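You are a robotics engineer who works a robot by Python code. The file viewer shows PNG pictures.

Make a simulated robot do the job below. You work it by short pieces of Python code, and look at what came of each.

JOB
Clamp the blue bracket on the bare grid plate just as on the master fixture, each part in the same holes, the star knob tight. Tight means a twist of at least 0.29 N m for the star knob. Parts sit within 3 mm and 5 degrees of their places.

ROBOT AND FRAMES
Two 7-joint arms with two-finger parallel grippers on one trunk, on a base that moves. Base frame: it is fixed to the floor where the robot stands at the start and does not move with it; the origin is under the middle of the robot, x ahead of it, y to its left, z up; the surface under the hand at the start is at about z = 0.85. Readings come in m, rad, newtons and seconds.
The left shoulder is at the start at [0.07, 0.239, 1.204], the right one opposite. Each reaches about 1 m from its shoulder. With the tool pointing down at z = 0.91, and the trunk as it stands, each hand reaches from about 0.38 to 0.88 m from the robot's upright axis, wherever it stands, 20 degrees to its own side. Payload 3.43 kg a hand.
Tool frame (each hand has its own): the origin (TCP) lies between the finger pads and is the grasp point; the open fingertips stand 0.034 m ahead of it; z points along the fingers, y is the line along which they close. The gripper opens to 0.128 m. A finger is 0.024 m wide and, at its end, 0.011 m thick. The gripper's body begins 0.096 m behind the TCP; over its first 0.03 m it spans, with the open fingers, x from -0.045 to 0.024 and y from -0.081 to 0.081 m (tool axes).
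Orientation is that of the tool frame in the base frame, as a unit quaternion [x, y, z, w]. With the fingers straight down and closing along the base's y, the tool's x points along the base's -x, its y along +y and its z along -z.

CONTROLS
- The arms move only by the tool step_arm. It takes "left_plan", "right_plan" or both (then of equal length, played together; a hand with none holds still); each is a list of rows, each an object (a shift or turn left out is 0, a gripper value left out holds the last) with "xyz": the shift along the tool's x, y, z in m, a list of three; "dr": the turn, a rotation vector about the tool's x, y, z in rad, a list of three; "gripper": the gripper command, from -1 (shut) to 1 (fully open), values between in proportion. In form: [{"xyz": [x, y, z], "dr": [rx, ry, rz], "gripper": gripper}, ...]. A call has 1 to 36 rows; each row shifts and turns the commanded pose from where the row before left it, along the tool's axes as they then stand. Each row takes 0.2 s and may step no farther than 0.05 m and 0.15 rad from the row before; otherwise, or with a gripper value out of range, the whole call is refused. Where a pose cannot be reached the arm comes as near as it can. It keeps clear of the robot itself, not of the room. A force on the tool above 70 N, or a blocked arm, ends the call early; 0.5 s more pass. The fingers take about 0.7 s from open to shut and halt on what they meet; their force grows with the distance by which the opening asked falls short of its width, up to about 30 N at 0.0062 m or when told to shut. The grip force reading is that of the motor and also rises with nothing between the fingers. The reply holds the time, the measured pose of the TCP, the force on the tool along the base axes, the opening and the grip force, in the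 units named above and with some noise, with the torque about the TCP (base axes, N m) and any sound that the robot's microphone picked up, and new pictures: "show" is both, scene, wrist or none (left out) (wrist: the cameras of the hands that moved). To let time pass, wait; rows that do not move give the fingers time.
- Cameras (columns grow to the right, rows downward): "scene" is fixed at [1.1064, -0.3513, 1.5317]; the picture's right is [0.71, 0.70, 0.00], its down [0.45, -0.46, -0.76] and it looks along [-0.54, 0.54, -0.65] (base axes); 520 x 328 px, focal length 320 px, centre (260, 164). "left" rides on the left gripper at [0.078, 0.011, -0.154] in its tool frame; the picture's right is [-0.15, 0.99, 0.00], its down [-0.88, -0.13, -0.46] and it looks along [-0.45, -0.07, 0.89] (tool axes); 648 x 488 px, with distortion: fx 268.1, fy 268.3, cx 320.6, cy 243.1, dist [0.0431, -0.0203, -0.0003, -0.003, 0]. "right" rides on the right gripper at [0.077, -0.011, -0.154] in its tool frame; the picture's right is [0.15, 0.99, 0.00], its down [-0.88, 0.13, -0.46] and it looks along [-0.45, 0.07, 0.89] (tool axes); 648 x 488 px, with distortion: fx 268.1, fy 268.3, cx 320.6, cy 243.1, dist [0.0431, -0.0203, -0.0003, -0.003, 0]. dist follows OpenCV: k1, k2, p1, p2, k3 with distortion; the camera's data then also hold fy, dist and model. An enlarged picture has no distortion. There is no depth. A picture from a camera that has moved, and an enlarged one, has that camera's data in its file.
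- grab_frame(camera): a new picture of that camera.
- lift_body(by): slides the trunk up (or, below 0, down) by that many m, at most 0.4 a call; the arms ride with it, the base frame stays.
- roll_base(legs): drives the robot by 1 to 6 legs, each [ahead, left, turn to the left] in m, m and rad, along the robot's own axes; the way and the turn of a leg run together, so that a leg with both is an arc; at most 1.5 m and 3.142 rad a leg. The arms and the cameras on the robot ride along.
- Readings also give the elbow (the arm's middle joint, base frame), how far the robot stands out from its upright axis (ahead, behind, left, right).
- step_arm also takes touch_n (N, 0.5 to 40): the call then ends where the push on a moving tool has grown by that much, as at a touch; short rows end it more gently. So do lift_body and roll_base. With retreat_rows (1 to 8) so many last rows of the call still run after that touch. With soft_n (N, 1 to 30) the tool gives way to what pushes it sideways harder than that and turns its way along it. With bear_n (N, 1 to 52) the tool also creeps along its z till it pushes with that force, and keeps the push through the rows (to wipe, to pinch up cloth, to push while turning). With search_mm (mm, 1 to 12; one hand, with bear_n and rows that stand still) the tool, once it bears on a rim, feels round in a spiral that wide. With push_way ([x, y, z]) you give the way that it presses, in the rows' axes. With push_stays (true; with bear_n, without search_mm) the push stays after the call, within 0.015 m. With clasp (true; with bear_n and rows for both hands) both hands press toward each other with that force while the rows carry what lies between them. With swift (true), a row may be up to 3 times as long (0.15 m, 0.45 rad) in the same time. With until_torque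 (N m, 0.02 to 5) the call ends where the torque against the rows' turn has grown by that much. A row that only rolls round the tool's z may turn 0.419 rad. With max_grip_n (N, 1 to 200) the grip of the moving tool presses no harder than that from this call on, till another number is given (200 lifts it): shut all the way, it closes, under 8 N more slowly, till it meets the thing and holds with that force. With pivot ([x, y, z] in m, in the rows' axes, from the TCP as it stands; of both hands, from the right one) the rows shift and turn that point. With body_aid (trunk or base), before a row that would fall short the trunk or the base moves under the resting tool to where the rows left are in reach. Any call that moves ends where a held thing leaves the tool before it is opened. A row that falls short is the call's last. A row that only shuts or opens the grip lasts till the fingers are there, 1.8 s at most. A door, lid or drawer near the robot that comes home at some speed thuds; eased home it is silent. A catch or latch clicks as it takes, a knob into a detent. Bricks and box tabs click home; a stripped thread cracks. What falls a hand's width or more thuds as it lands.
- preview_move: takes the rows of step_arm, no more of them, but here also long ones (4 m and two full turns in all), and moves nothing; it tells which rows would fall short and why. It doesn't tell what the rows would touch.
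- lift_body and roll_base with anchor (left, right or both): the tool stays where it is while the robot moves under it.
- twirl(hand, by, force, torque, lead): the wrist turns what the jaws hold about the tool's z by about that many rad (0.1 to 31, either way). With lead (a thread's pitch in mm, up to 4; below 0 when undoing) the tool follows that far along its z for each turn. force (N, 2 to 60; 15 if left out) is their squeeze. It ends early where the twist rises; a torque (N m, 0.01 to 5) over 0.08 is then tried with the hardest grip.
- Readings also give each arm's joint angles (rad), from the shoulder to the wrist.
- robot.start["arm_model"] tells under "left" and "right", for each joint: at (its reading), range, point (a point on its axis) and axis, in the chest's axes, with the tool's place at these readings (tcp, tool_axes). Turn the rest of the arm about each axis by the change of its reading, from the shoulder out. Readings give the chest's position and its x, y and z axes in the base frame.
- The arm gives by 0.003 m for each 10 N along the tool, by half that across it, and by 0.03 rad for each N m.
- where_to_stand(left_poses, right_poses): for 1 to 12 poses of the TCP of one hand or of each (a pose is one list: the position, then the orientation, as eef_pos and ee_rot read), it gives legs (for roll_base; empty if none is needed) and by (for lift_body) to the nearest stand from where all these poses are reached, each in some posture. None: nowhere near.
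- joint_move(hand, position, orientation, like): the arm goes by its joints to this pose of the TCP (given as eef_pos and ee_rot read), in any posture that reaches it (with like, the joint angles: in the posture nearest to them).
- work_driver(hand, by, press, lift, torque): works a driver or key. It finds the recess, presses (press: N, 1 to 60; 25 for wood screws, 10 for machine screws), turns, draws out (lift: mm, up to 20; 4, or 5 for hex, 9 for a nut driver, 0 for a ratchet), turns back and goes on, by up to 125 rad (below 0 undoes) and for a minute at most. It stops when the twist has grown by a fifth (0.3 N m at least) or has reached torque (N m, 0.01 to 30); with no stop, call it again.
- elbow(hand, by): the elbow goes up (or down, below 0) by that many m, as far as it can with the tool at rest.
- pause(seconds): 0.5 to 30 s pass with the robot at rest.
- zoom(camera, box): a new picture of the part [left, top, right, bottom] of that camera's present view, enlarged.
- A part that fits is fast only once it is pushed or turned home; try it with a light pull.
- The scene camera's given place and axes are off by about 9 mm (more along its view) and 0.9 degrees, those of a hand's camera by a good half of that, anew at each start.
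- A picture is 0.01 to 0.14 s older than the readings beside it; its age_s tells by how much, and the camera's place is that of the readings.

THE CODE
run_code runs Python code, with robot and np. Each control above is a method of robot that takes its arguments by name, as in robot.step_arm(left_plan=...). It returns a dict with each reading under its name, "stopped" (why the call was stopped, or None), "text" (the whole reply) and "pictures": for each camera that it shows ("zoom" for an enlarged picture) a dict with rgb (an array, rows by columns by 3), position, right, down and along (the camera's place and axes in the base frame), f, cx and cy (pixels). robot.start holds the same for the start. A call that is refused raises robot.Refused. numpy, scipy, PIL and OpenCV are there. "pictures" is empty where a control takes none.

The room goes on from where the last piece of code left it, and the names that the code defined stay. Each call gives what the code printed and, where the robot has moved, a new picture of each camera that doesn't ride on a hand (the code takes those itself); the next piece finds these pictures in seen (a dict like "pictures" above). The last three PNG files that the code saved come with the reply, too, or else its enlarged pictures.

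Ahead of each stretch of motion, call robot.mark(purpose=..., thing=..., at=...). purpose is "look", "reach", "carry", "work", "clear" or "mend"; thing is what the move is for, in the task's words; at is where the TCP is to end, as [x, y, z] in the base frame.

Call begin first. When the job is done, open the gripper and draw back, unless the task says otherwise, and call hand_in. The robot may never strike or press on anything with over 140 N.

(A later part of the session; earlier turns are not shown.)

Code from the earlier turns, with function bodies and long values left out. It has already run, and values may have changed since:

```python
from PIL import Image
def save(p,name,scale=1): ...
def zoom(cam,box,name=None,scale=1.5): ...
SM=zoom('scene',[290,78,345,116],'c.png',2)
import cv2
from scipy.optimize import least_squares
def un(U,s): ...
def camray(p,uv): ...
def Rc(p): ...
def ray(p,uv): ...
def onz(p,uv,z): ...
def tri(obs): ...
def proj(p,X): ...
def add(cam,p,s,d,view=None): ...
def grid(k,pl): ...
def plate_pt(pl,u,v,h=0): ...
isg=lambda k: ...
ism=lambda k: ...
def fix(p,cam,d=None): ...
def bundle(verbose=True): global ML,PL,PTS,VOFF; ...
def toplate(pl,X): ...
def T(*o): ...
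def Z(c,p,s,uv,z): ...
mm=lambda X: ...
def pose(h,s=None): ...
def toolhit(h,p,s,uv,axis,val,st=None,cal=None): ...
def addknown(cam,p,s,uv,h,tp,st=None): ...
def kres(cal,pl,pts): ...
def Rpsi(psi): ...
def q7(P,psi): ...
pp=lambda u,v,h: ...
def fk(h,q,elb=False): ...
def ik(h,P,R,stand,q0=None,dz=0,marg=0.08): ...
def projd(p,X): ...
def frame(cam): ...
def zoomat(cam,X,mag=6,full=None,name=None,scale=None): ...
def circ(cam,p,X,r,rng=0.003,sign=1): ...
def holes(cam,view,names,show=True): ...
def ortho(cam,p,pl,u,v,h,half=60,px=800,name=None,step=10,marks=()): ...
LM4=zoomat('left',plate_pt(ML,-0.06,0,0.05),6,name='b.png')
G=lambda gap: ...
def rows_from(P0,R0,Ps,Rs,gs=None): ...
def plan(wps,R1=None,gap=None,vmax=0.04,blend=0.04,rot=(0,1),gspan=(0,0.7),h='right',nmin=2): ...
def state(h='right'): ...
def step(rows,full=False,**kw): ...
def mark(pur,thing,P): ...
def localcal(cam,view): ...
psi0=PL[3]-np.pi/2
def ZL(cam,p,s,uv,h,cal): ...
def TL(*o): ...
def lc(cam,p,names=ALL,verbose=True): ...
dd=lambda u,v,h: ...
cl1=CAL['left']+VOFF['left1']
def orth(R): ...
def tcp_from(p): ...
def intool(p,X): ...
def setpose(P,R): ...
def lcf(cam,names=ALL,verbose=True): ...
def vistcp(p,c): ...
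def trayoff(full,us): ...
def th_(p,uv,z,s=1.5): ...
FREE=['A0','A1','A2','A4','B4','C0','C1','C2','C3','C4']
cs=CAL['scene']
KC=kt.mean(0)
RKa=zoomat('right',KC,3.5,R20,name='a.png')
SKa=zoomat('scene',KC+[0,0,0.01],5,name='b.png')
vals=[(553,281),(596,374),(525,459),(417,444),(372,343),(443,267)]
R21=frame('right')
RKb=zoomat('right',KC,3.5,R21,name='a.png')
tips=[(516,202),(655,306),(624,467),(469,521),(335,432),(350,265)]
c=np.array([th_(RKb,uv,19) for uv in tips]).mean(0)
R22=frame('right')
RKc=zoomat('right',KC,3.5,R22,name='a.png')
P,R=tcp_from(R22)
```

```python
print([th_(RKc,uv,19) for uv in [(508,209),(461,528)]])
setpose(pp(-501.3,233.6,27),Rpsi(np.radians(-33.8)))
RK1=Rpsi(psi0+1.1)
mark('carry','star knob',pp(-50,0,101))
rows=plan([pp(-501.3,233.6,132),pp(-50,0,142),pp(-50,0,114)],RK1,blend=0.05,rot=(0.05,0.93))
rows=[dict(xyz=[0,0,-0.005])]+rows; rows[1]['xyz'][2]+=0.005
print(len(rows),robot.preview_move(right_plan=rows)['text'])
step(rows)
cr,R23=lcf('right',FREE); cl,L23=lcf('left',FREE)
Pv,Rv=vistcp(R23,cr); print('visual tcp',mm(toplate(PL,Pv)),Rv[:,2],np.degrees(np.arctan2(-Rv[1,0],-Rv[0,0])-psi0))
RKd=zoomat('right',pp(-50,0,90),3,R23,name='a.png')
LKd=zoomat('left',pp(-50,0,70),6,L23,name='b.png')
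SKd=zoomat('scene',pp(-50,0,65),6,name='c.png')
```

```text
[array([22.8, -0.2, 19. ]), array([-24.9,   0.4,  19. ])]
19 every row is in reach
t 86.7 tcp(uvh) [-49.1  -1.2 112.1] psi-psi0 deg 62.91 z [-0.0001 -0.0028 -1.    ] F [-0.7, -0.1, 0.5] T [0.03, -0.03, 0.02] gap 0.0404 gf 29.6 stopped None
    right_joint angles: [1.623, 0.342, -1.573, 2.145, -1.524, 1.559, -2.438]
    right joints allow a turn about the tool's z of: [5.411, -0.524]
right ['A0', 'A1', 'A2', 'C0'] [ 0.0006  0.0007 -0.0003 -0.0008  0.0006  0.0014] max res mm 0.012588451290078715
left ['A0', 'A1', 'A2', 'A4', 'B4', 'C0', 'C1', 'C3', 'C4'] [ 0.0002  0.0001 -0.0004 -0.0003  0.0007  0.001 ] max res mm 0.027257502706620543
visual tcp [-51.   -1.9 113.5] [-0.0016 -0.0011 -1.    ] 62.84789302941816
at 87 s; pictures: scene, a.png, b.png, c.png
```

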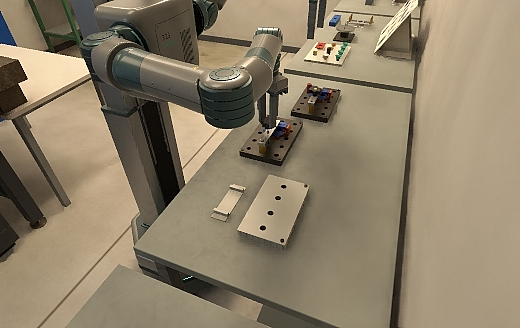

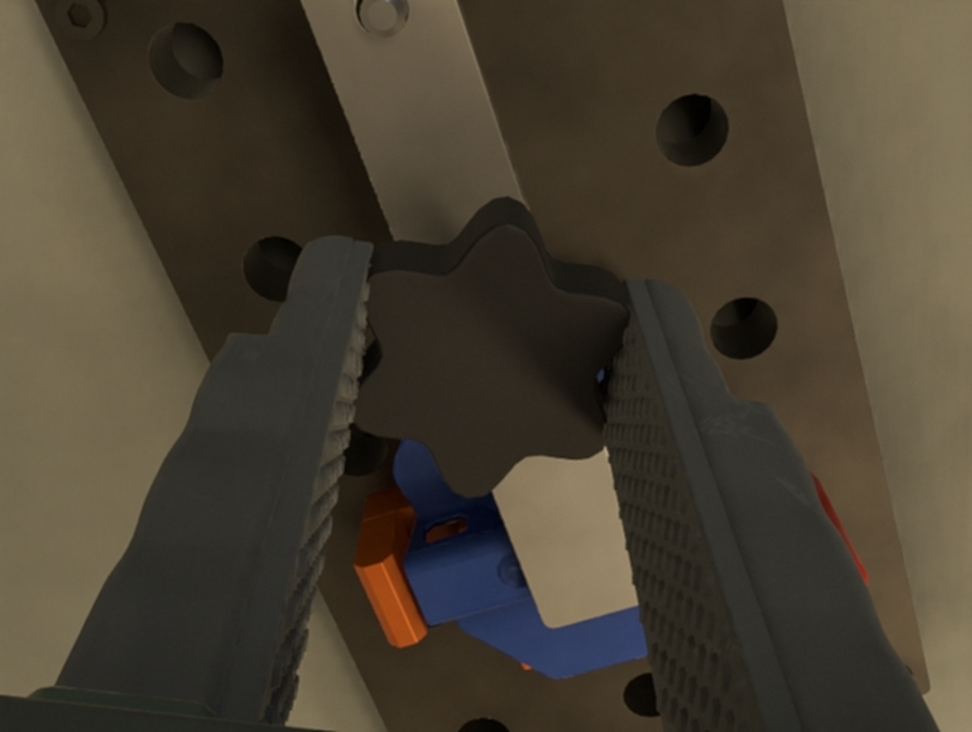

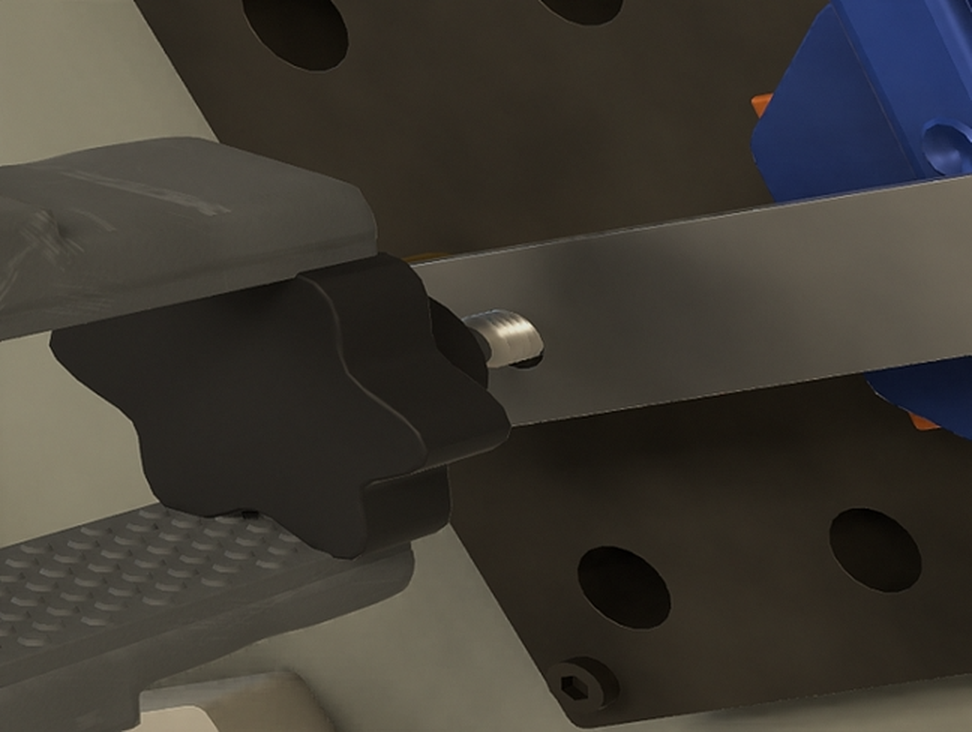

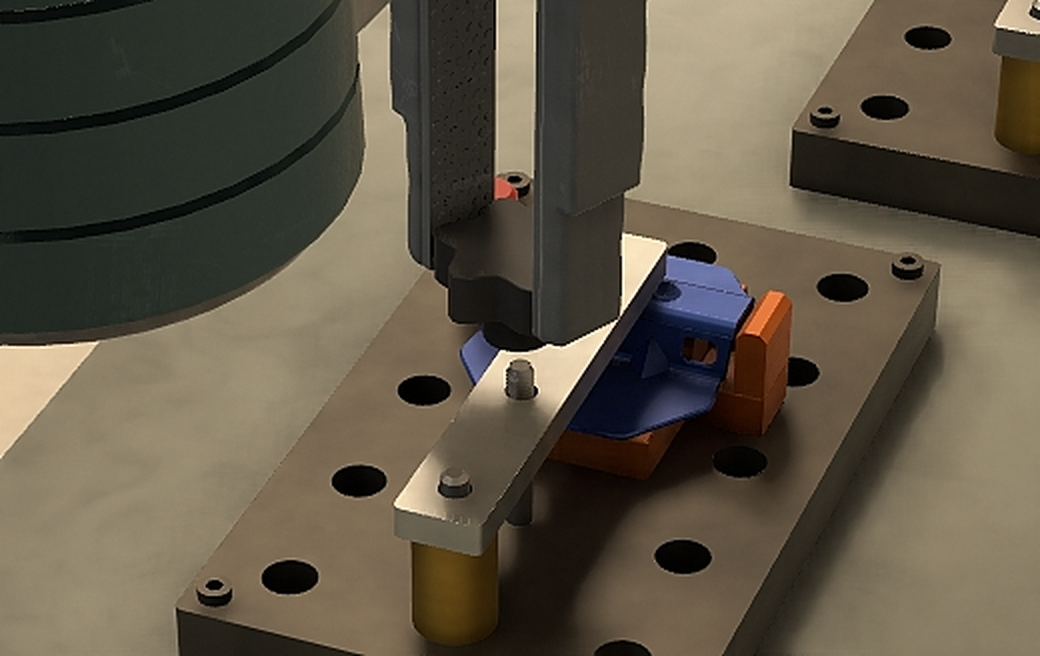

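```python
a=TL(('right',RKd,1.5,(505,225),cr),('left',LKd,1.5,(52,340),cl)); b=TL(('right',RKd,1.5,(471,498),cr),('left',LKd,1.5,(423,464),cl))
print(a,b,(a[0]+b[0])/2); k1=(a[0]+b[0])/2
k2=mm(toplate(PL,Pv+Rv@[-0.00105,0.0001,0.019])); print(k2)
kc=(k1+k2)/2; assert np.linalg.norm((k1-k2)[:2])<1.5
P=Pv
step(rows_from(P,Rv,[P+dd(-50-kc[0],-kc[1],-h) for h in (3,6,9,11,13,15,17)],[Rv]*7),touch_n=4)
cr,R24=lcf('right',FREE); cl,L24=lcf('left',FREE)
Pv,Rv=vistcp(R24,cr); print('visual tcp',mm(toplate(PL,Pv)),Rv[:,2],'knob',mm(toplate(PL,Pv+Rv@[-0.00105,0.0001,0.019])))
RKe=zoomat('right',pp(-50,0,80),3,R24,name='a.png')
LKe=zoomat('left',pp(-50,0,70),6,L24,name='b.png')
SKe=zoomat('scene',pp(-50,0,65),6,name='c.png')
```

```text
(array([-70.6, -11.6,  91.3]), [0.5, 0.5]) (array([-27.4,  10.5,  92.7]), [1.2, 1.2]) [-49.    -0.55  92.  ]
[-50.   -1.5  94.4]
t 88.6 tcp(uvh) [-51.5   0.  100.2] psi-psi0 deg 62.99 z [-0.0003 -0.0057 -1.    ] F [0.2, -2.4, 0.1] T [-0.05, -0.03, 0.01] gap 0.0404 gf 29.8 stopped stopped in row 7 (right hand): the force on the tool changed by as much as was asked; the commanded pose now lies on the row's line, as far along as the tool got
    right_joint angles: [1.611, 0.344, -1.599, 2.142, -1.546, 1.543, -2.443]
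    right joints allow a turn about the tool's z of: [5.411, -0.524]
    stopped in row 7 (right hand): the force on the tool changed by as much as was asked; the commanded pose now lies on the row's line, as far along as the tool got
right ['A1', 'A2', 'C0'] [ 0.0005 -0.0003  0.0006 -0.0001 -0.      0.0025] max res mm 0.013923466853553246
left ['A0', 'A1', 'A2', 'A4', 'B4', 'C0', 'C1', 'C3', 'C4'] [ 0.0002  0.     -0.0001 -0.0002  0.0004  0.0009] max res mm 0.03424367643521324
visual tcp [-51.9  -0.7 101.8] [-0.0017 -0.0044 -1.    ] knob [-51.   -0.4  82.8]
at 89 s; pictures: scene, a.png, b.png, c.png
```

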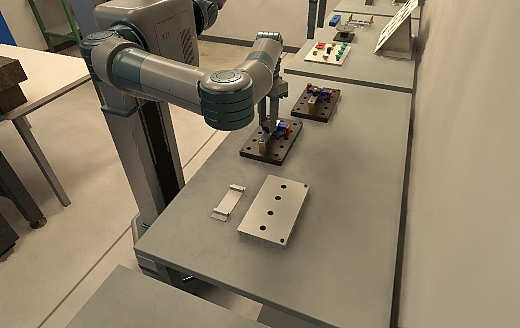

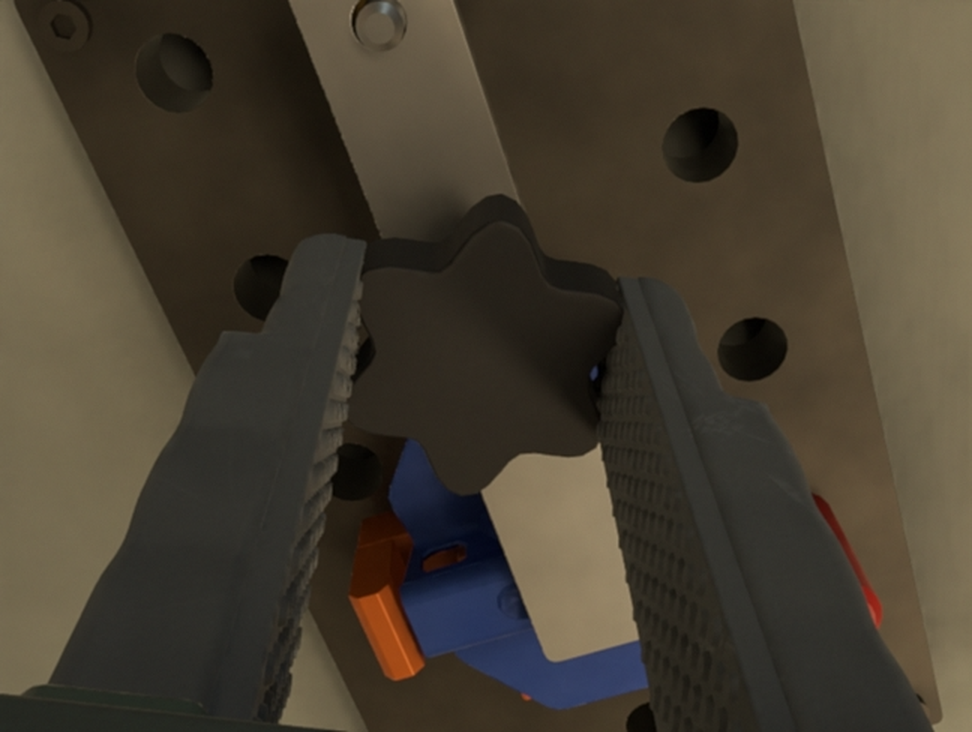

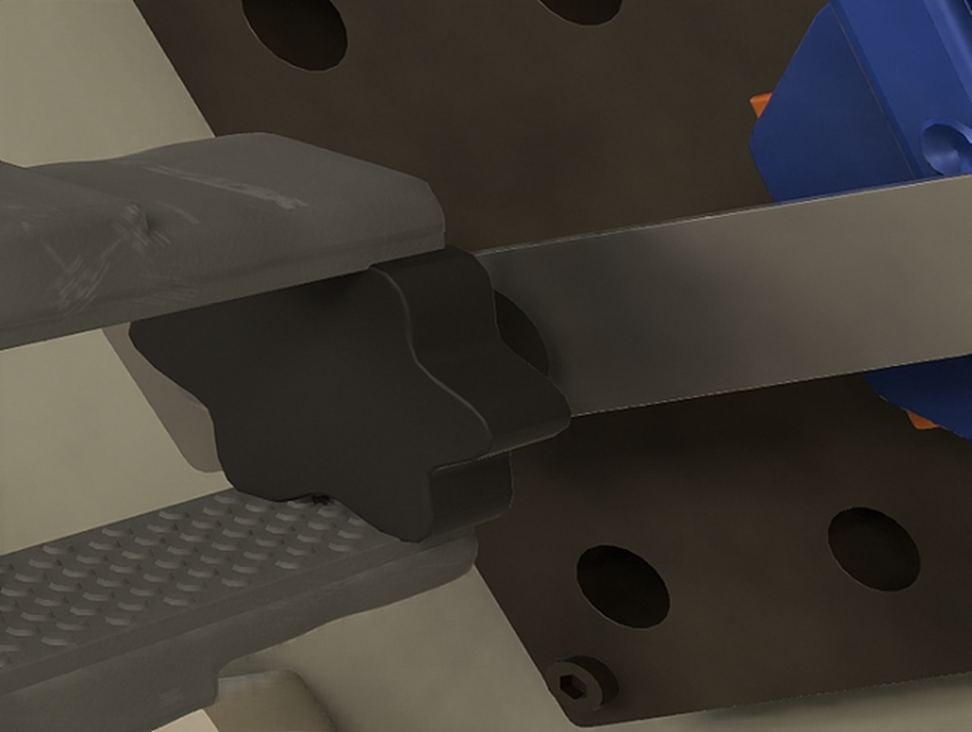

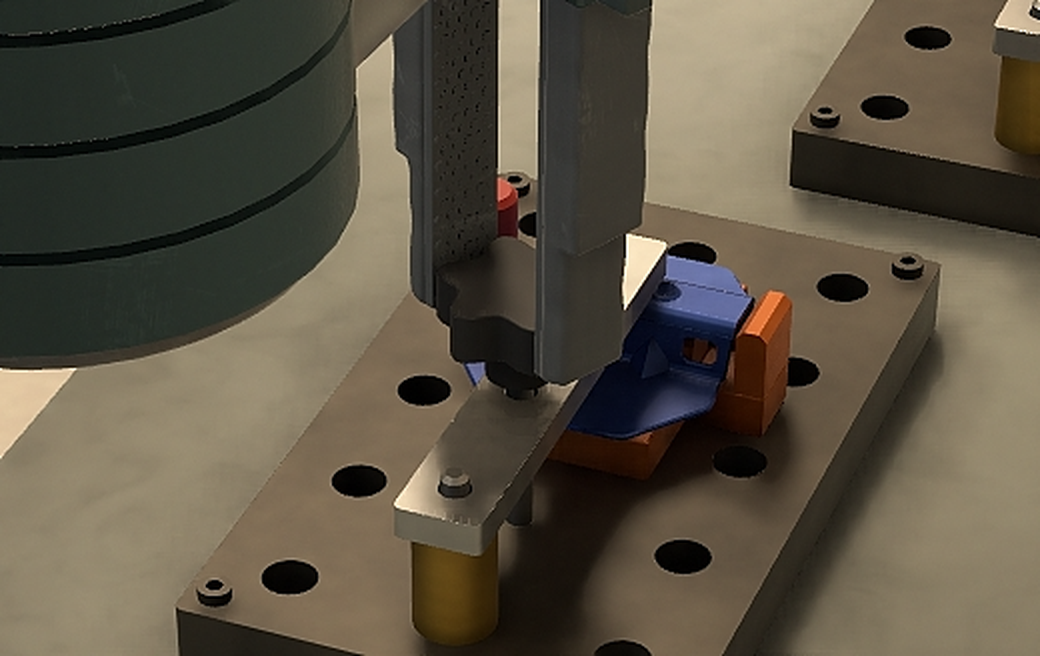

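```python
print(TL(('right',RKe,1.5,(438,273),cr),('left',LKe,1.5,(208,409),cl),('scene',SKe,2,(505,319),cs)))
print(TL(('right',RKe,1.5,(514,455),cr),('left',LKe,1.5,(415,362),cl)))
print(TL(('right',RKe,1.5,(415,440),cr),('left',LKe,1.5,(431,472),cl)))
def star(c,a0,n=120):
    t=np.linspace(0,2*np.pi,n); r=20.6+3.4*np.cos(6*(t-a0))
    return np.array([pp(c[0]+x*np.cos(y),c[1]+x*np.sin(y),c[2]) for x,y in zip(r,t)])
def fitstar(obs,x0):
    def res(x):
        out=[]
        for cam,p,s,cal,uvs in obs:
            q=fix(p,cam,cal)
            for uv in uvs:
                X=toplate(PL,onz(q,un(uv,s),PL[2]+x[2]/1000))*1000-[x[0],x[1],0]
                t=np.arctan2(X[1],X[0]); r=np.hypot(X[0],X[1]); out.append((r-20.6-3.4*np.cos(6*(t-x[3])))/np.hypot(1,20.4*np.sin(6*(t-x[3]))/r))
        return out
    s=least_squares(res,x0); print(s.x,np.round(s.fun,1)); return s.x
x=fitstar([('right',RKe,1.5,cr,[(438,273),(546,286),(514,455),(415,440),(498,222),(464,495),(385,267),(590,294),(565,456),(380,434),(435,468),(495,474),(466,246),(531,250)]),
 ('left',LKe,1.5,cl,[(208,409),(415,362),(431,472),(129,332),(165,374),(217,455),(236,490),(275,501),(385,266),(408,315),(450,393),(491,442),(432,510),(412,541),(375,522)])],[-50,0,81,0.47])
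def overlay(cam,p,cal,curves,name,s=1.5):
    im=np.array(Image.fromarray(p['rgb'].astype(np.uint8)).resize((int(p['rgb'].shape[1]*s),int(p['rgb'].shape[0]*s)),Image.LANCZOS)); im=(255*(im/255.)**0.6).astype(np.uint8)
    for C in curves:
        uv=(proj(fix(p,cam,cal),C)+0.5)*s-0.5; cv2.polylines(im,[np.round(uv*16).astype(np.int32)],False,(0,255,0),1,cv2.LINE_AA,4)
    Image.fromarray(im).save(name)
ring=lambda u,v,h,r: np.array([pp(u+r*np.cos(t),v+r*np.sin(t),h) for t in np.linspace(0,2*np.pi,60)])
overlay('left',LKe,cl,[star(x,x[3]),ring(x[0],x[1],x[2]-29,10)],'b.png'); overlay('scene',SKe,cs,[star(x,x[3]),ring(x[0],x[1],x[2]-29,10)],'c.png',2.5)
print('knob in tool',mm(Rv.T@(pp(*x[:3])-Pv)))
```

```text
(array([-67.2,   1.6,  79.5]), [0.3, 0.5, 0.6])
(array([-32.9,  -0.4,  80. ]), [0.5, 0.5])
(array([-40.7,  14.8,  79.5]), [0.1, 0.1])
[-49.9958   0.0867  79.8476   0.469 ] [-0.1 -0.3 -0.1  0.1  0.1  0.2  0.2 -0.  -0.1 -0.  -0.4 -0.4 -0.3 -0.2  0.2 -0.2  0.3  0.3  0.   0.3  0.6  0.   1.3  0.  -0.5  0.3  0.2  0.1 -0.7]
knob in tool [-2.2  0.1 21.9]
at 89 s; pictures: b.png, c.png
```

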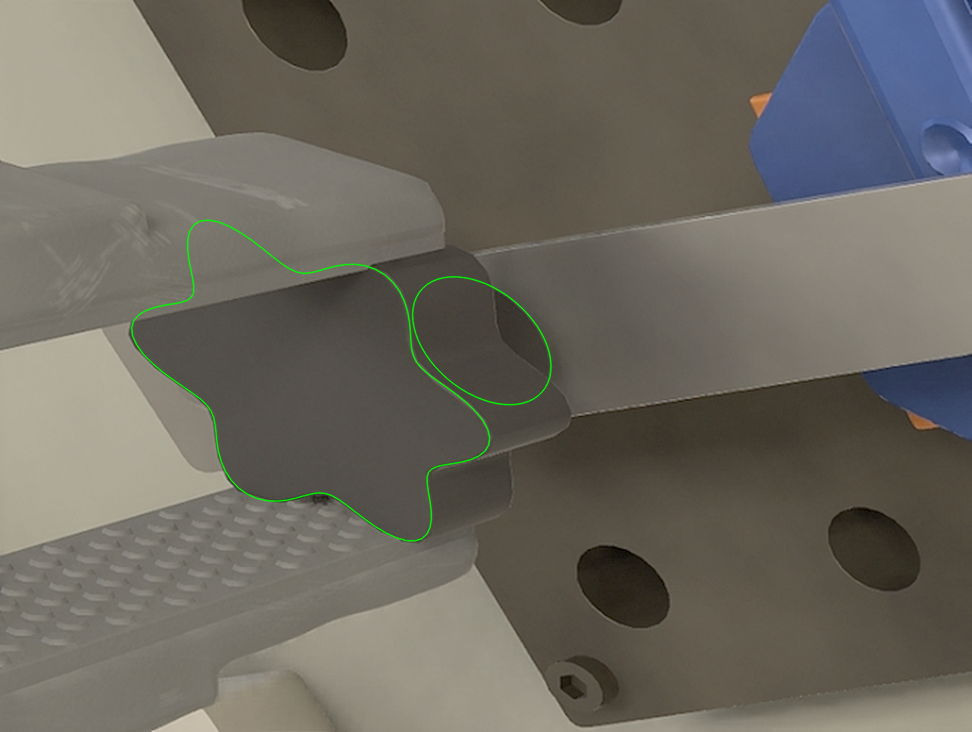

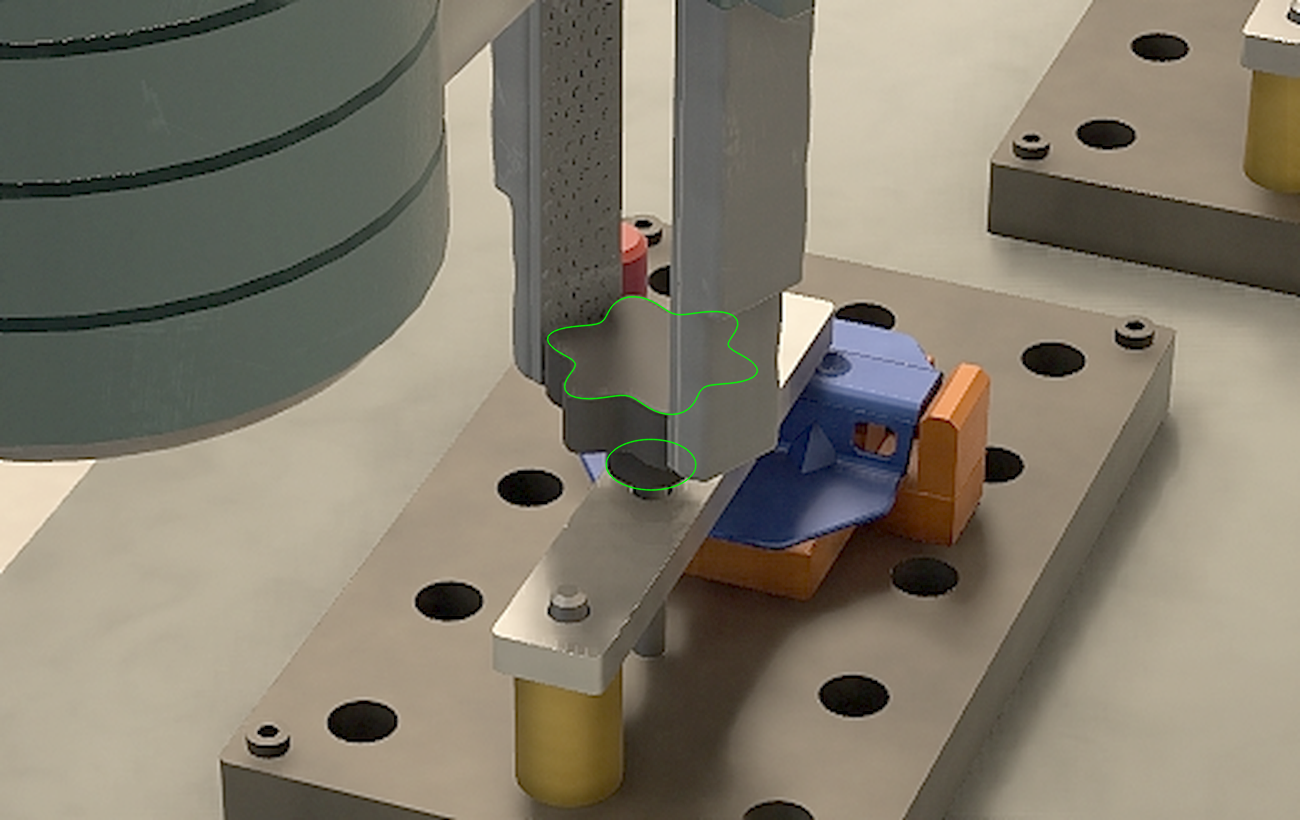

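```python
mark('work','star knob',pp(-50,0,96))
rows=[dict(dr=[0,0,a]) for a in [0.1,0.2]+[0.3]*15+[0.2,0.1]]
try:
    r=step(rows,bear_n=5,pivot=[-0.002,0,0.04],until_torque=0.25)
except robot.Refused as e:
    print('refused',e)
    rows=[dict(dr=[0,0,0.145])]*35
    r=step(rows,bear_n=5,pivot=[-0.002,0,0.04],until_torque=0.25)
cr,R25=lcf('right',FREE); cl,L25=lcf('left',FREE)
Pv,Rv=vistcp(R25,cr); print('visual tcp',mm(toplate(PL,Pv)),Rv[:,2],'knob',mm(toplate(PL,Pv+Rv@[-0.0022,0.0001,0.0219])))
RKf=zoomat('right',pp(-50,0,80),3,R25,name='a.png')
LKf=zoomat('left',pp(-50,0,70),6,L25,name='b.png')
SKf=zoomat('scene',pp(-50,0,65),6,name='c.png')
```

```text
t 93.1 tcp(uvh) [-51.4   2.5 100.1] psi-psi0 deg 131.14 z [ 0.0019 -0.0005 -1.    ] F [-0.9, -4.7, 4.1] T [0.0, -0.05, 0.03] gap 0.0404 gf 29.5 stopped None
    right_joint angles: [1.562, 0.344, -1.548, 2.138, -1.573, 1.593, 2.646]
    right joints allow a turn about the tool's z of: [0.349, -5.585]
right ['A0', 'B4', 'C1', 'C4'] [ 0.0002  0.0013  0.001  -0.0005  0.0008  0.    ] max res mm 0.022152278557193057
left ['A0', 'A1', 'A2', 'A4', 'B4', 'C0', 'C1', 'C3', 'C4'] [ 0.      0.0002 -0.0005 -0.0002  0.0009  0.0012] max res mm 0.04079344608959645
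visual tcp [-51.5   1.3 100.5] [ 0.003  -0.0004 -1.    ] knob [-50.   -0.1  78.6]
at 93 s; pictures: scene, a.png, b.png, c.png
```

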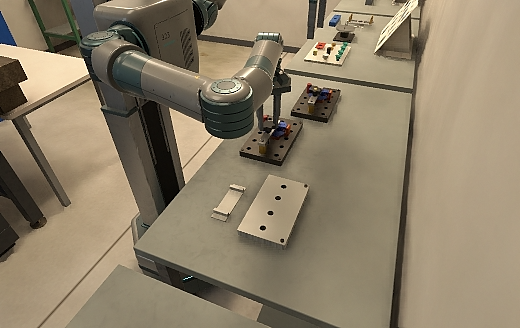

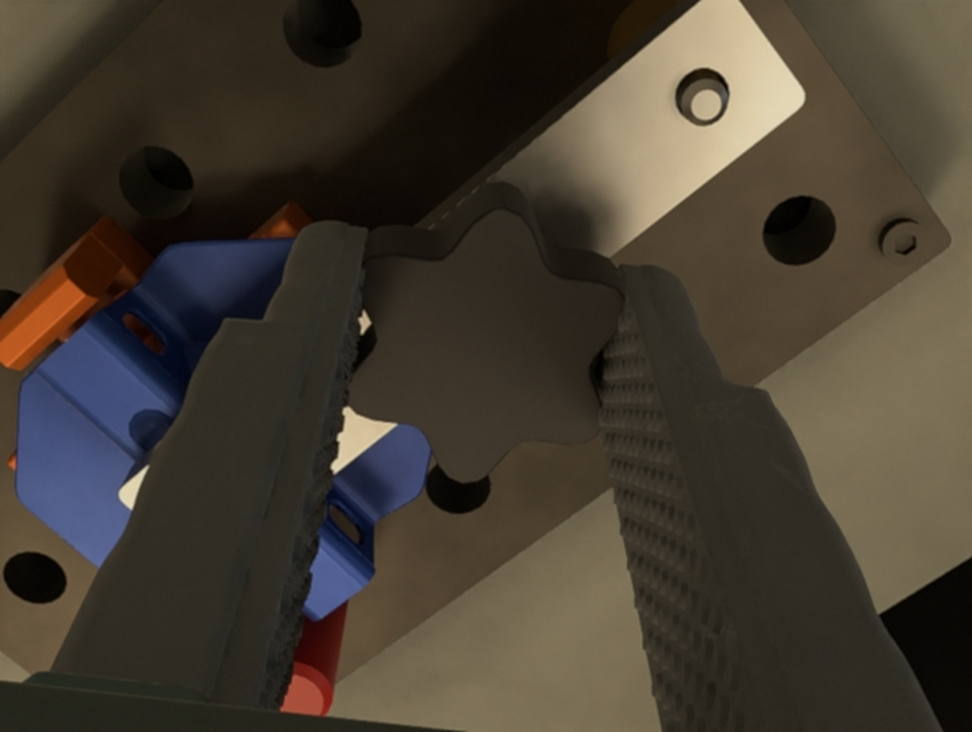

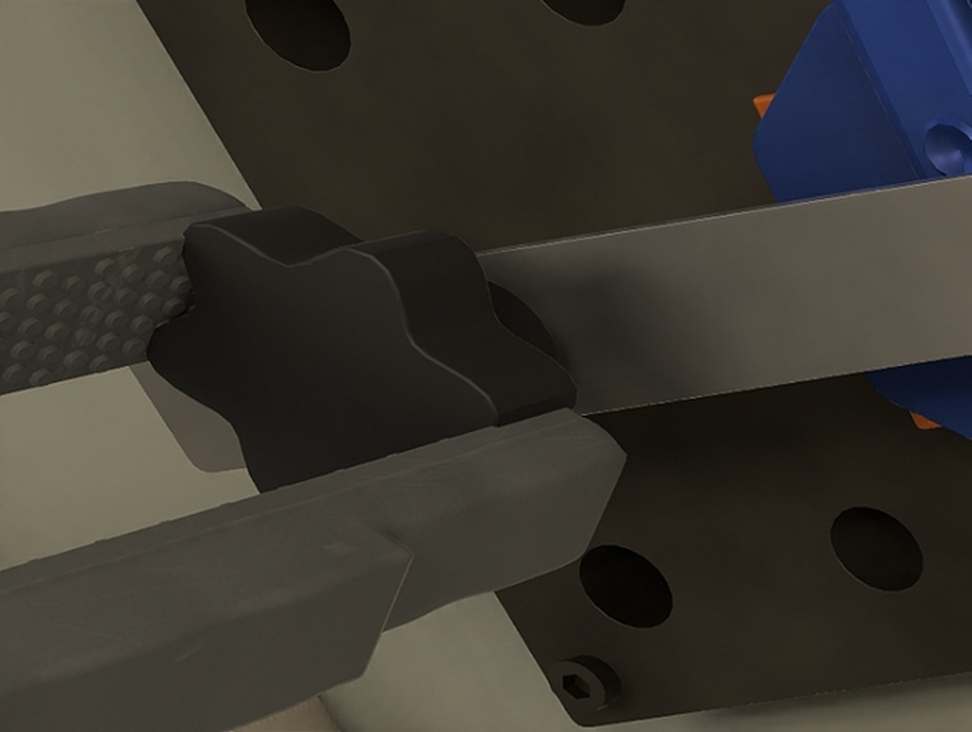

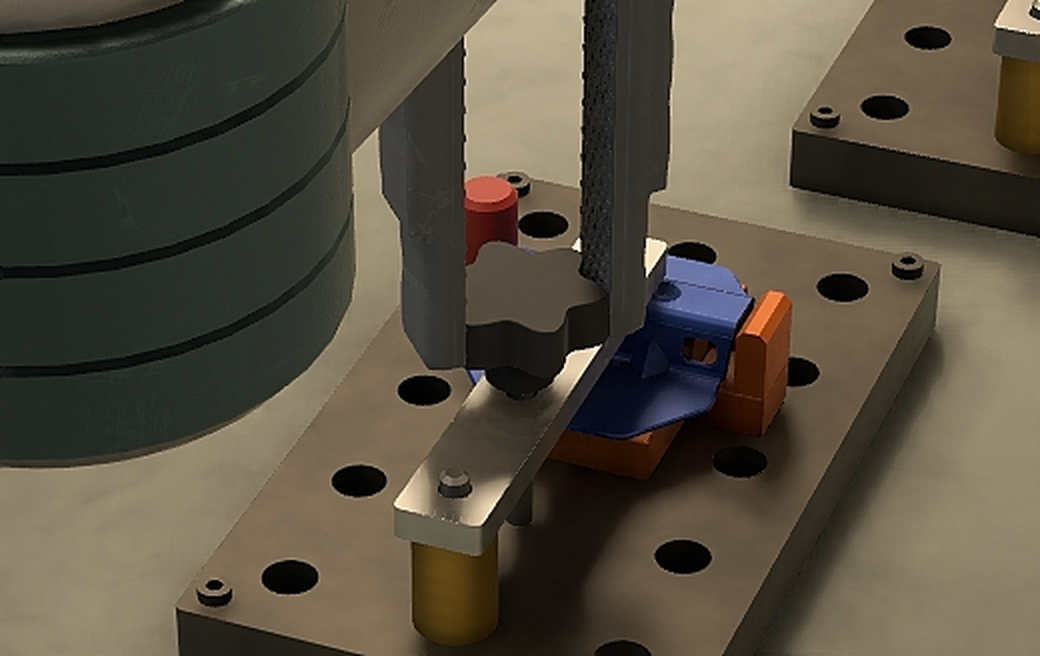

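```python
x1=fitstar([('right',RKf,1.5,cr,[(441,259),(551,273),(517,441),(420,426),(502,208),(467,482),(388,254),(592,280),(568,442),(383,420),(438,455),(498,460)]),
 ('left',LKf,1.5,cl,[(292,265),(413,340),(230,422),(146,350),(182,393),(245,456),(355,251),(395,285),(450,370),(240,241),(494,410)]),
 ('scene',SKf,2,cs,[(506,319),(544,332),(571,309),(531,251),(497,242),(475,327)])],[-50,0,79,0.3])
step([dict(xyz=[0,0,-0.001]),dict(xyz=[0,0,-0.001]),{},{},{}],touch_n=10)
cr,R26=lcf('right',FREE); Pv,Rv=vistcp(R26,cr); print('visual tcp',mm(toplate(PL,Pv)),Rv[:,2],'knob',mm(toplate(PL,Pv+Rv@[-0.0022,0.0001,0.0219])))
```

```text
[-50.0552   0.2145  78.9427   0.3157] [-0.2  0.  -0.  -0.4  0.1  0.3  0.1 -0.1 -0.  -0.3 -0.6 -0.2  0.3  0.4  0.   0.1  0.1 -0.  -0.   0.3 -0.2 -0.1  0.1 -0.7 -0.1  0.4  0.8 -0.3  0.7]
t 94.2 tcp(uvh) [-51.4   2.5 100.1] psi-psi0 deg 131.02 z [ 0.0019 -0.0005 -1.    ] F [0.5, -2.4, -1.7] T [0.01, -0.04, 0.03] gap 0.0404 gf 30.1 stopped None
    right_mean force: [0.23, -3.28, -0.52]
    right_joint angles: [1.562, 0.344, -1.548, 2.14, -1.573, 1.595, 2.649]
    right joints allow a turn about the tool's z of: [0.349, -5.585]
right ['A0', 'B4', 'C1', 'C4'] [ 0.      0.0013  0.001  -0.0006  0.001   0.0006] max res mm 0.040319868008180215
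visual tcp [-51.5   1.4 100.6] [ 0.0028 -0.0008 -1.    ] knob [-49.9  -0.1  78.7]
at 94 s; pictures: scene, 523_zoom.png, 524_zoom.png, 525_zoom.png
```

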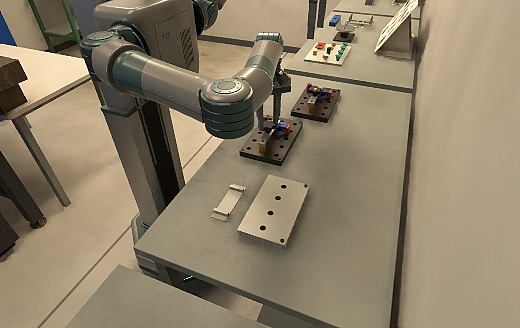

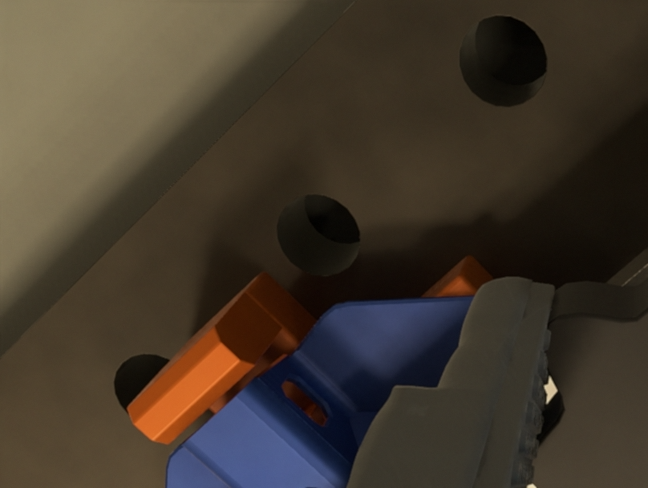

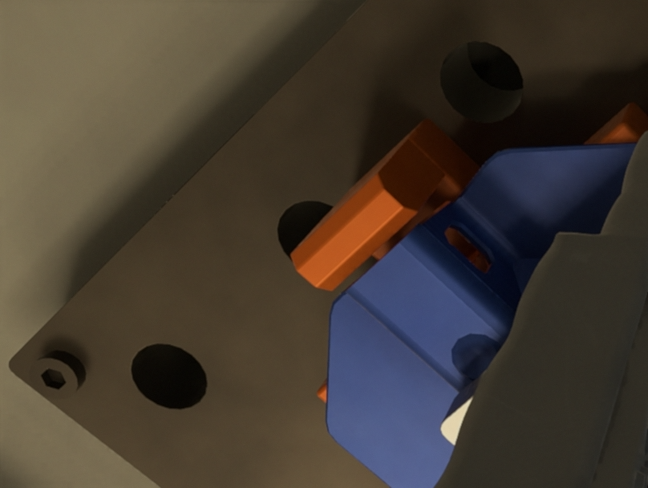

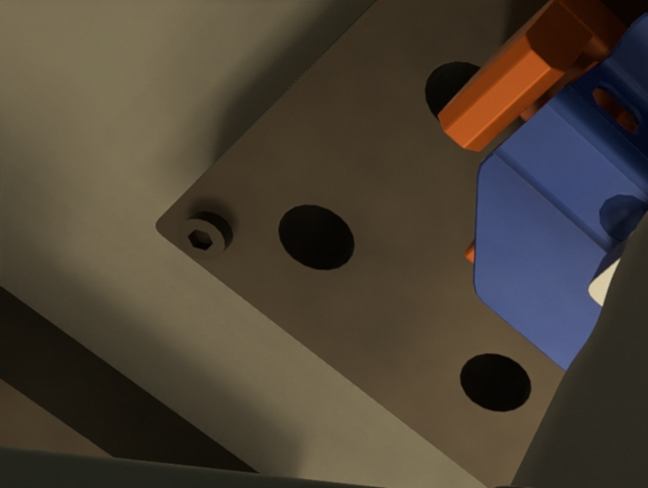

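```python
step([dict(xyz=[0,0,-0.0016]),{},{},{},{}],touch_n=10)
cr,R26=lcf('right',FREE); Pv,Rv=vistcp(R26,cr); print('visual tcp',mm(toplate(PL,Pv)),Rv[:,2],'knob',mm(toplate(PL,Pv+Rv@[-0.0022,0.0001,0.0219])))
SKg=zoomat('scene',pp(-50,0,65),6,name='c.png')
```

```text
t 95.4 tcp(uvh) [-51.4   2.5 100.1] psi-psi0 deg 131.02 z [ 0.0019 -0.0005 -1.    ] F [-1.9, -3.6, -6.3] T [-0.01, -0.01, 0.01] gap 0.0404 gf 29.5 stopped None
    right_mean force: [-1.3, -4.01, -4.92]
    right_joint angles: [1.562, 0.344, -1.548, 2.14, -1.573, 1.595, 2.649]
    right joints allow a turn about the tool's z of: [0.349, -5.585]
right ['A0', 'A2', 'B4', 'C1', 'C4'] [-0.      0.0013  0.001  -0.0008  0.0012  0.0008] max res mm 0.056586844869262104
visual tcp [-51.5   1.4 100.6] [ 0.0024 -0.001  -1.    ] knob [-49.9  -0.1  78.7]
at 95 s; pictures: scene, c.png
```

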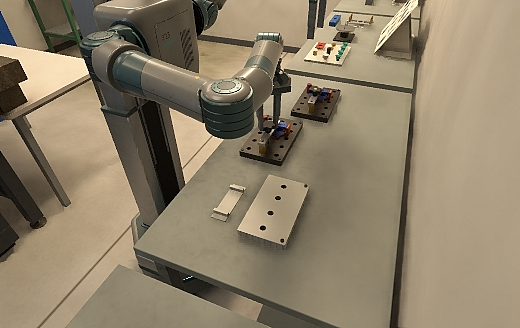

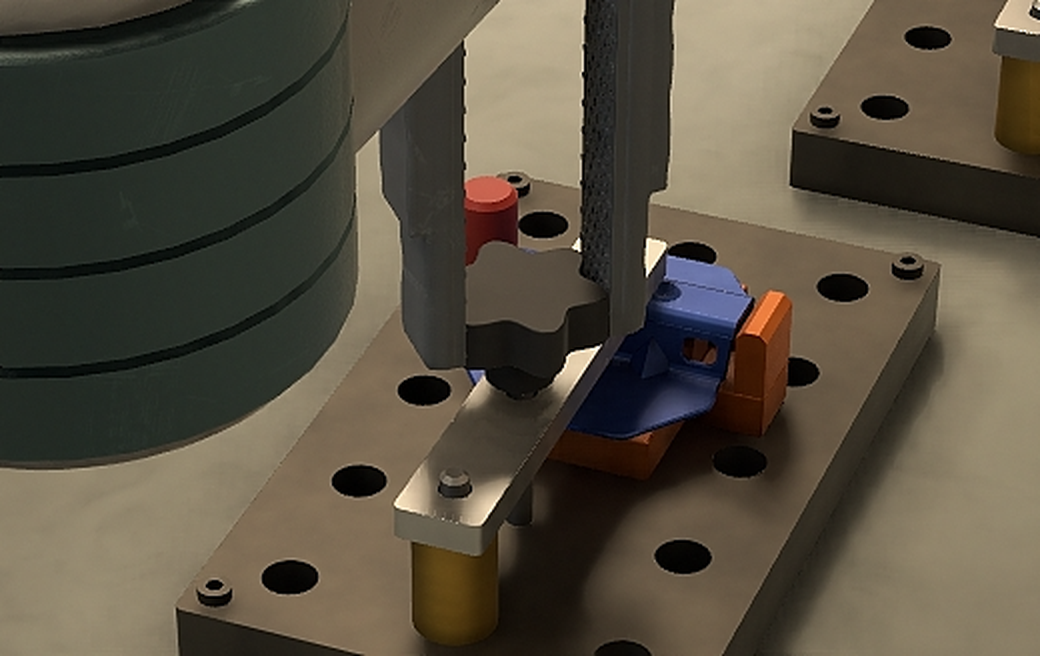

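```python
PLs=PL.copy(); PL=ML.copy()
xm=fitstar([('left',LM4,1.5,cl1,[(493,294),(595,334),(620,440),(538,502),(437,466),(410,353),(365,412),(476,535),(612,516),(661,377),(555,261),(414,281)]),
 ('scene',SM,2,cs,[(430,206),(505,222),(560,203),(556,175),(408,182),(462,236),(568,224),(384,200),(592,183)])],[-50,0,74,0.0])
PL=PLs
def back(shift=(0,0,0),ang=5.236):
    P,R=pose('right'); n=int(np.ceil(ang/0.41))
    rows=[{'gripper':G(0.06)}]
    if np.any(shift):
        rows.append(dict(xyz=[float(x) for x in R.T@dd(*shift)],dr=[0,0,-0.14])); ang-=0.14
    rows+=[dict(dr=[0,0,-ang/n])]*n
    return rows
step(back((1.0,-1.8,-4.5)))
cr,R27=lcf('right',FREE); Pv,Rv=vistcp(R27,cr); print('visual tcp',mm(toplate(PL,Pv)),Rv[:,2],'axis',mm(toplate(PL,Pv+Rv@[0,0,0.026])))
RKh=zoomat('right',pp(-50,0,80),3,R27,name='a.png')
SKh=zoomat('scene',pp(-50,0,65),6,name='c.png')
```

```text
[-50.1083  -0.1214  73.8796   0.0434] [-0.  -0.1  0.6  0.2 -0.3  0.3 -0.   0.8  0.6  0.   0.  -0.1 -1.3 -1.4 -0.8 -1.4 -0.8  0.1 -0.3  1.3 -0.2]
t 100.3 tcp(uvh) [-49.1   1.2  96.8] psi-psi0 deg 70.85 z [-0.0028 -0.0029 -1.    ] F [-0.4, 0.2, 0.0] T [-0.01, -0.02, 0.07] gap 0.0605 gf 0.2 stopped None
    right_joint angles: [1.567, 0.342, -1.557, 2.138, -1.567, 1.583, -2.585]
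    right joints allow a turn about the tool's z of: [5.585, -0.349]
right ['A0', 'A1', 'B4', 'C0', 'C2'] [ 0.0003  0.0012 -0.0008  0.0004  0.0004  0.0016] max res mm 0.06730755808098032
visual tcp [-49.9   0.2  98.1] [-0.0019 -0.0003 -1.    ] axis [-49.9   0.1  72.1]
at 100 s; pictures: scene, a.png, c.png
```

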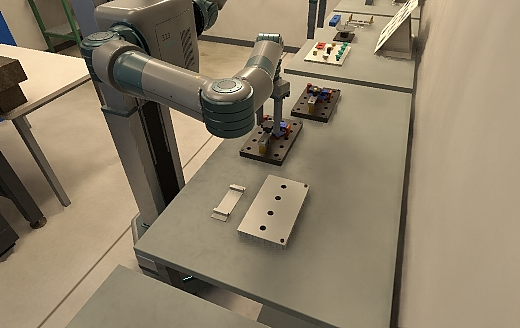

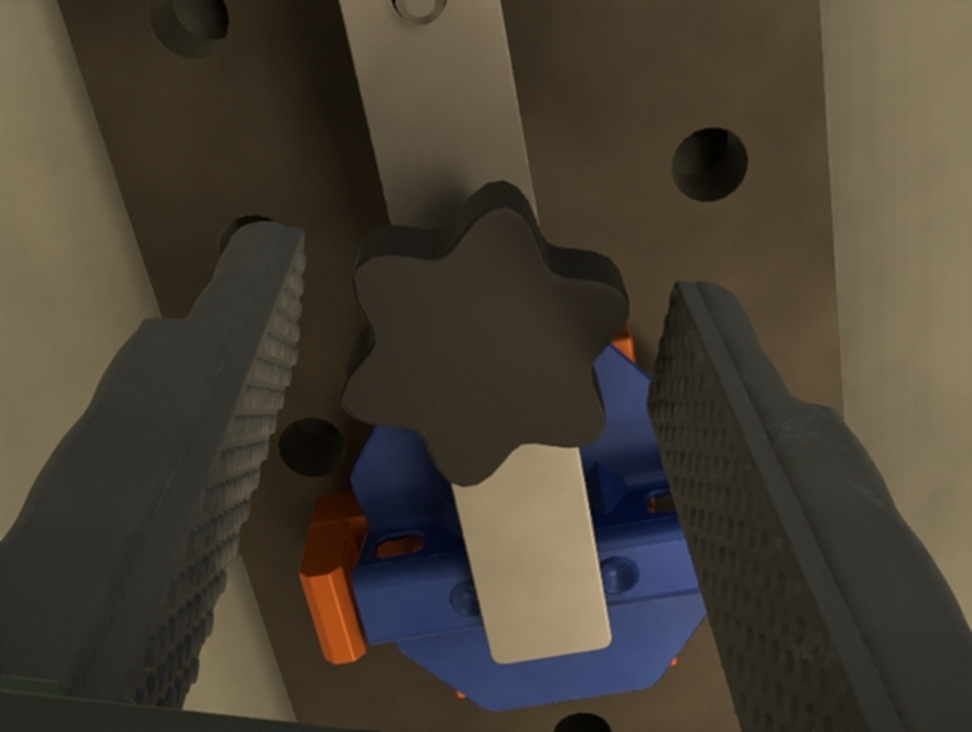

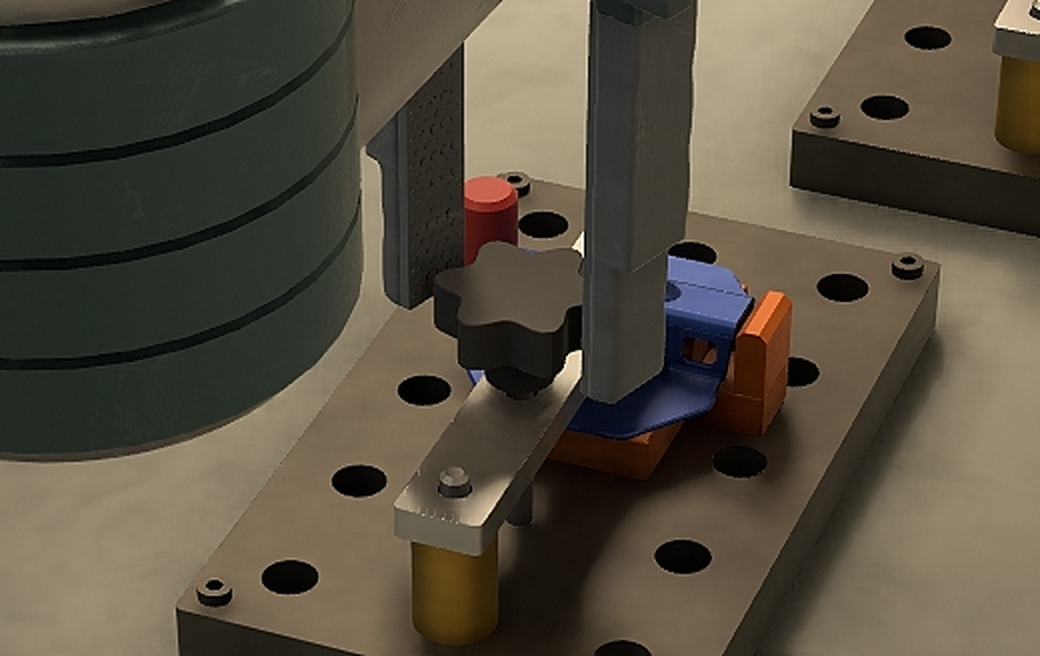

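```python
def fwd(ang=5.236,rate=0.41,ut=0.2):
    n=int(np.ceil(ang/rate))
    step([{'gripper':-1}])
    try:
        return step([dict(xyz=[0,0,0.00125*ang/n/2/np.pi],dr=[0,0,ang/n])]*n,until_torque=ut)
    except robot.Refused as e:
        print('refused',e)
        return step([dict(dr=[0,0,ang/n])]*n,until_torque=ut,bear_n=2)
def vis():
    global cr,Pv,Rv
    cr,F=lcf('right',FREE,False); Pv,Rv=vistcp(F,cr); print('>> visual tcp',mm(toplate(PL,Pv)),Rv[:,2]); return F
r=fwd(); vis()
if not r['stopped']:
    step(back()); r=fwd(); vis()
cl,L28=lcf('left',FREE)
LKi=zoomat('left',pp(-50,0,70),6,L28,name='b.png')
SKi=zoomat('scene',pp(-50,0,65),6,name='c.png')
```

```text
t 101.4 tcp(uvh) [-49.1   1.1  96.8] psi-psi0 deg 70.85 z [-0.0028 -0.0029 -1.    ] F [2.7, 0.0, -0.2] T [0.02, 0.0, 0.0] gap 0.0402 gf 30.1 stopped None
    right_mean force: [1.58, 0.65, -0.14]
    right_joint angles: [1.569, 0.342, -1.555, 2.14, -1.567, 1.585, -2.581]
    right joints allow a turn about the tool's z of: [5.585, -0.349]
t 104.6 tcp(uvh) [-49.9   0.3  96.6] psi-psi0 deg 130.91 z [ 0.0015 -0.0024 -1.    ] F [0.4, -2.8, 0.2] T [0.04, -0.03, 0.07] gap 0.0402 gf 30.6 stopped None
    right_joint angles: [1.545, 0.34, -1.546, 2.138, -1.585, 1.599, 2.653]
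    right joints allow a turn about the tool's z of: [0.349, -5.585]
>> visual tcp [-49.9   0.2  97. ] [-0.0027 -0.0028 -1.    ]
t 108.3 tcp(uvh) [-49.7   0.6  96.8] psi-psi0 deg 70.85 z [-0.0014 -0.0014 -1.    ] F [1.0, -0.3, 0.3] T [-0.01, -0.02, -0.02] gap 0.0609 gf 0.1 stopped None
    right_joint angles: [1.566, 0.342, -1.555, 2.138, -1.569, 1.585, -2.583]
    right joints allow a turn about the tool's z of: [5.585, -0.349]
t 109.2 tcp(uvh) [-49.7   0.6  96.8] psi-psi0 deg 71.01 z [-0.0014 -0.0014 -1.    ] F [-3.0, 0.2, 1.9] T [0.05, -0.01, -0.03] gap 0.0401 gf 30.3 stopped None
    right_mean force: [-1.65, 0.24, 1.73]
    right_joint angles: [1.566, 0.342, -1.555, 2.136, -1.569, 1.585, -2.587]
    right joints allow a turn about the tool's z of: [5.585, -0.349]
t 112.4 tcp(uvh) [-49.4  -1.5  95.8] psi-psi0 deg 130.66 z [ 0. -0. -1.] F [-1.7, 0.6, 2.1] T [0.05, -0.02, 0.09] gap 0.0401 gf 29.9 stopped None
    right_joint angles: [1.545, 0.342, -1.532, 2.138, -1.578, 1.609, 2.656]
    right joints allow a turn about the tool's z of: [0.349, -5.585]
>> visual tcp [-49.7  -0.1  96.2] [-0.0019 -0.002  -1.    ]
left ['A0', 'A1', 'A2', 'A4', 'B4', 'C0', 'C1', 'C3', 'C4'] [-0.      0.     -0.0006 -0.0006  0.0011  0.0012] max res mm 0.019800151991075984
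at 112 s; pictures: scene, b.png, c.png
```

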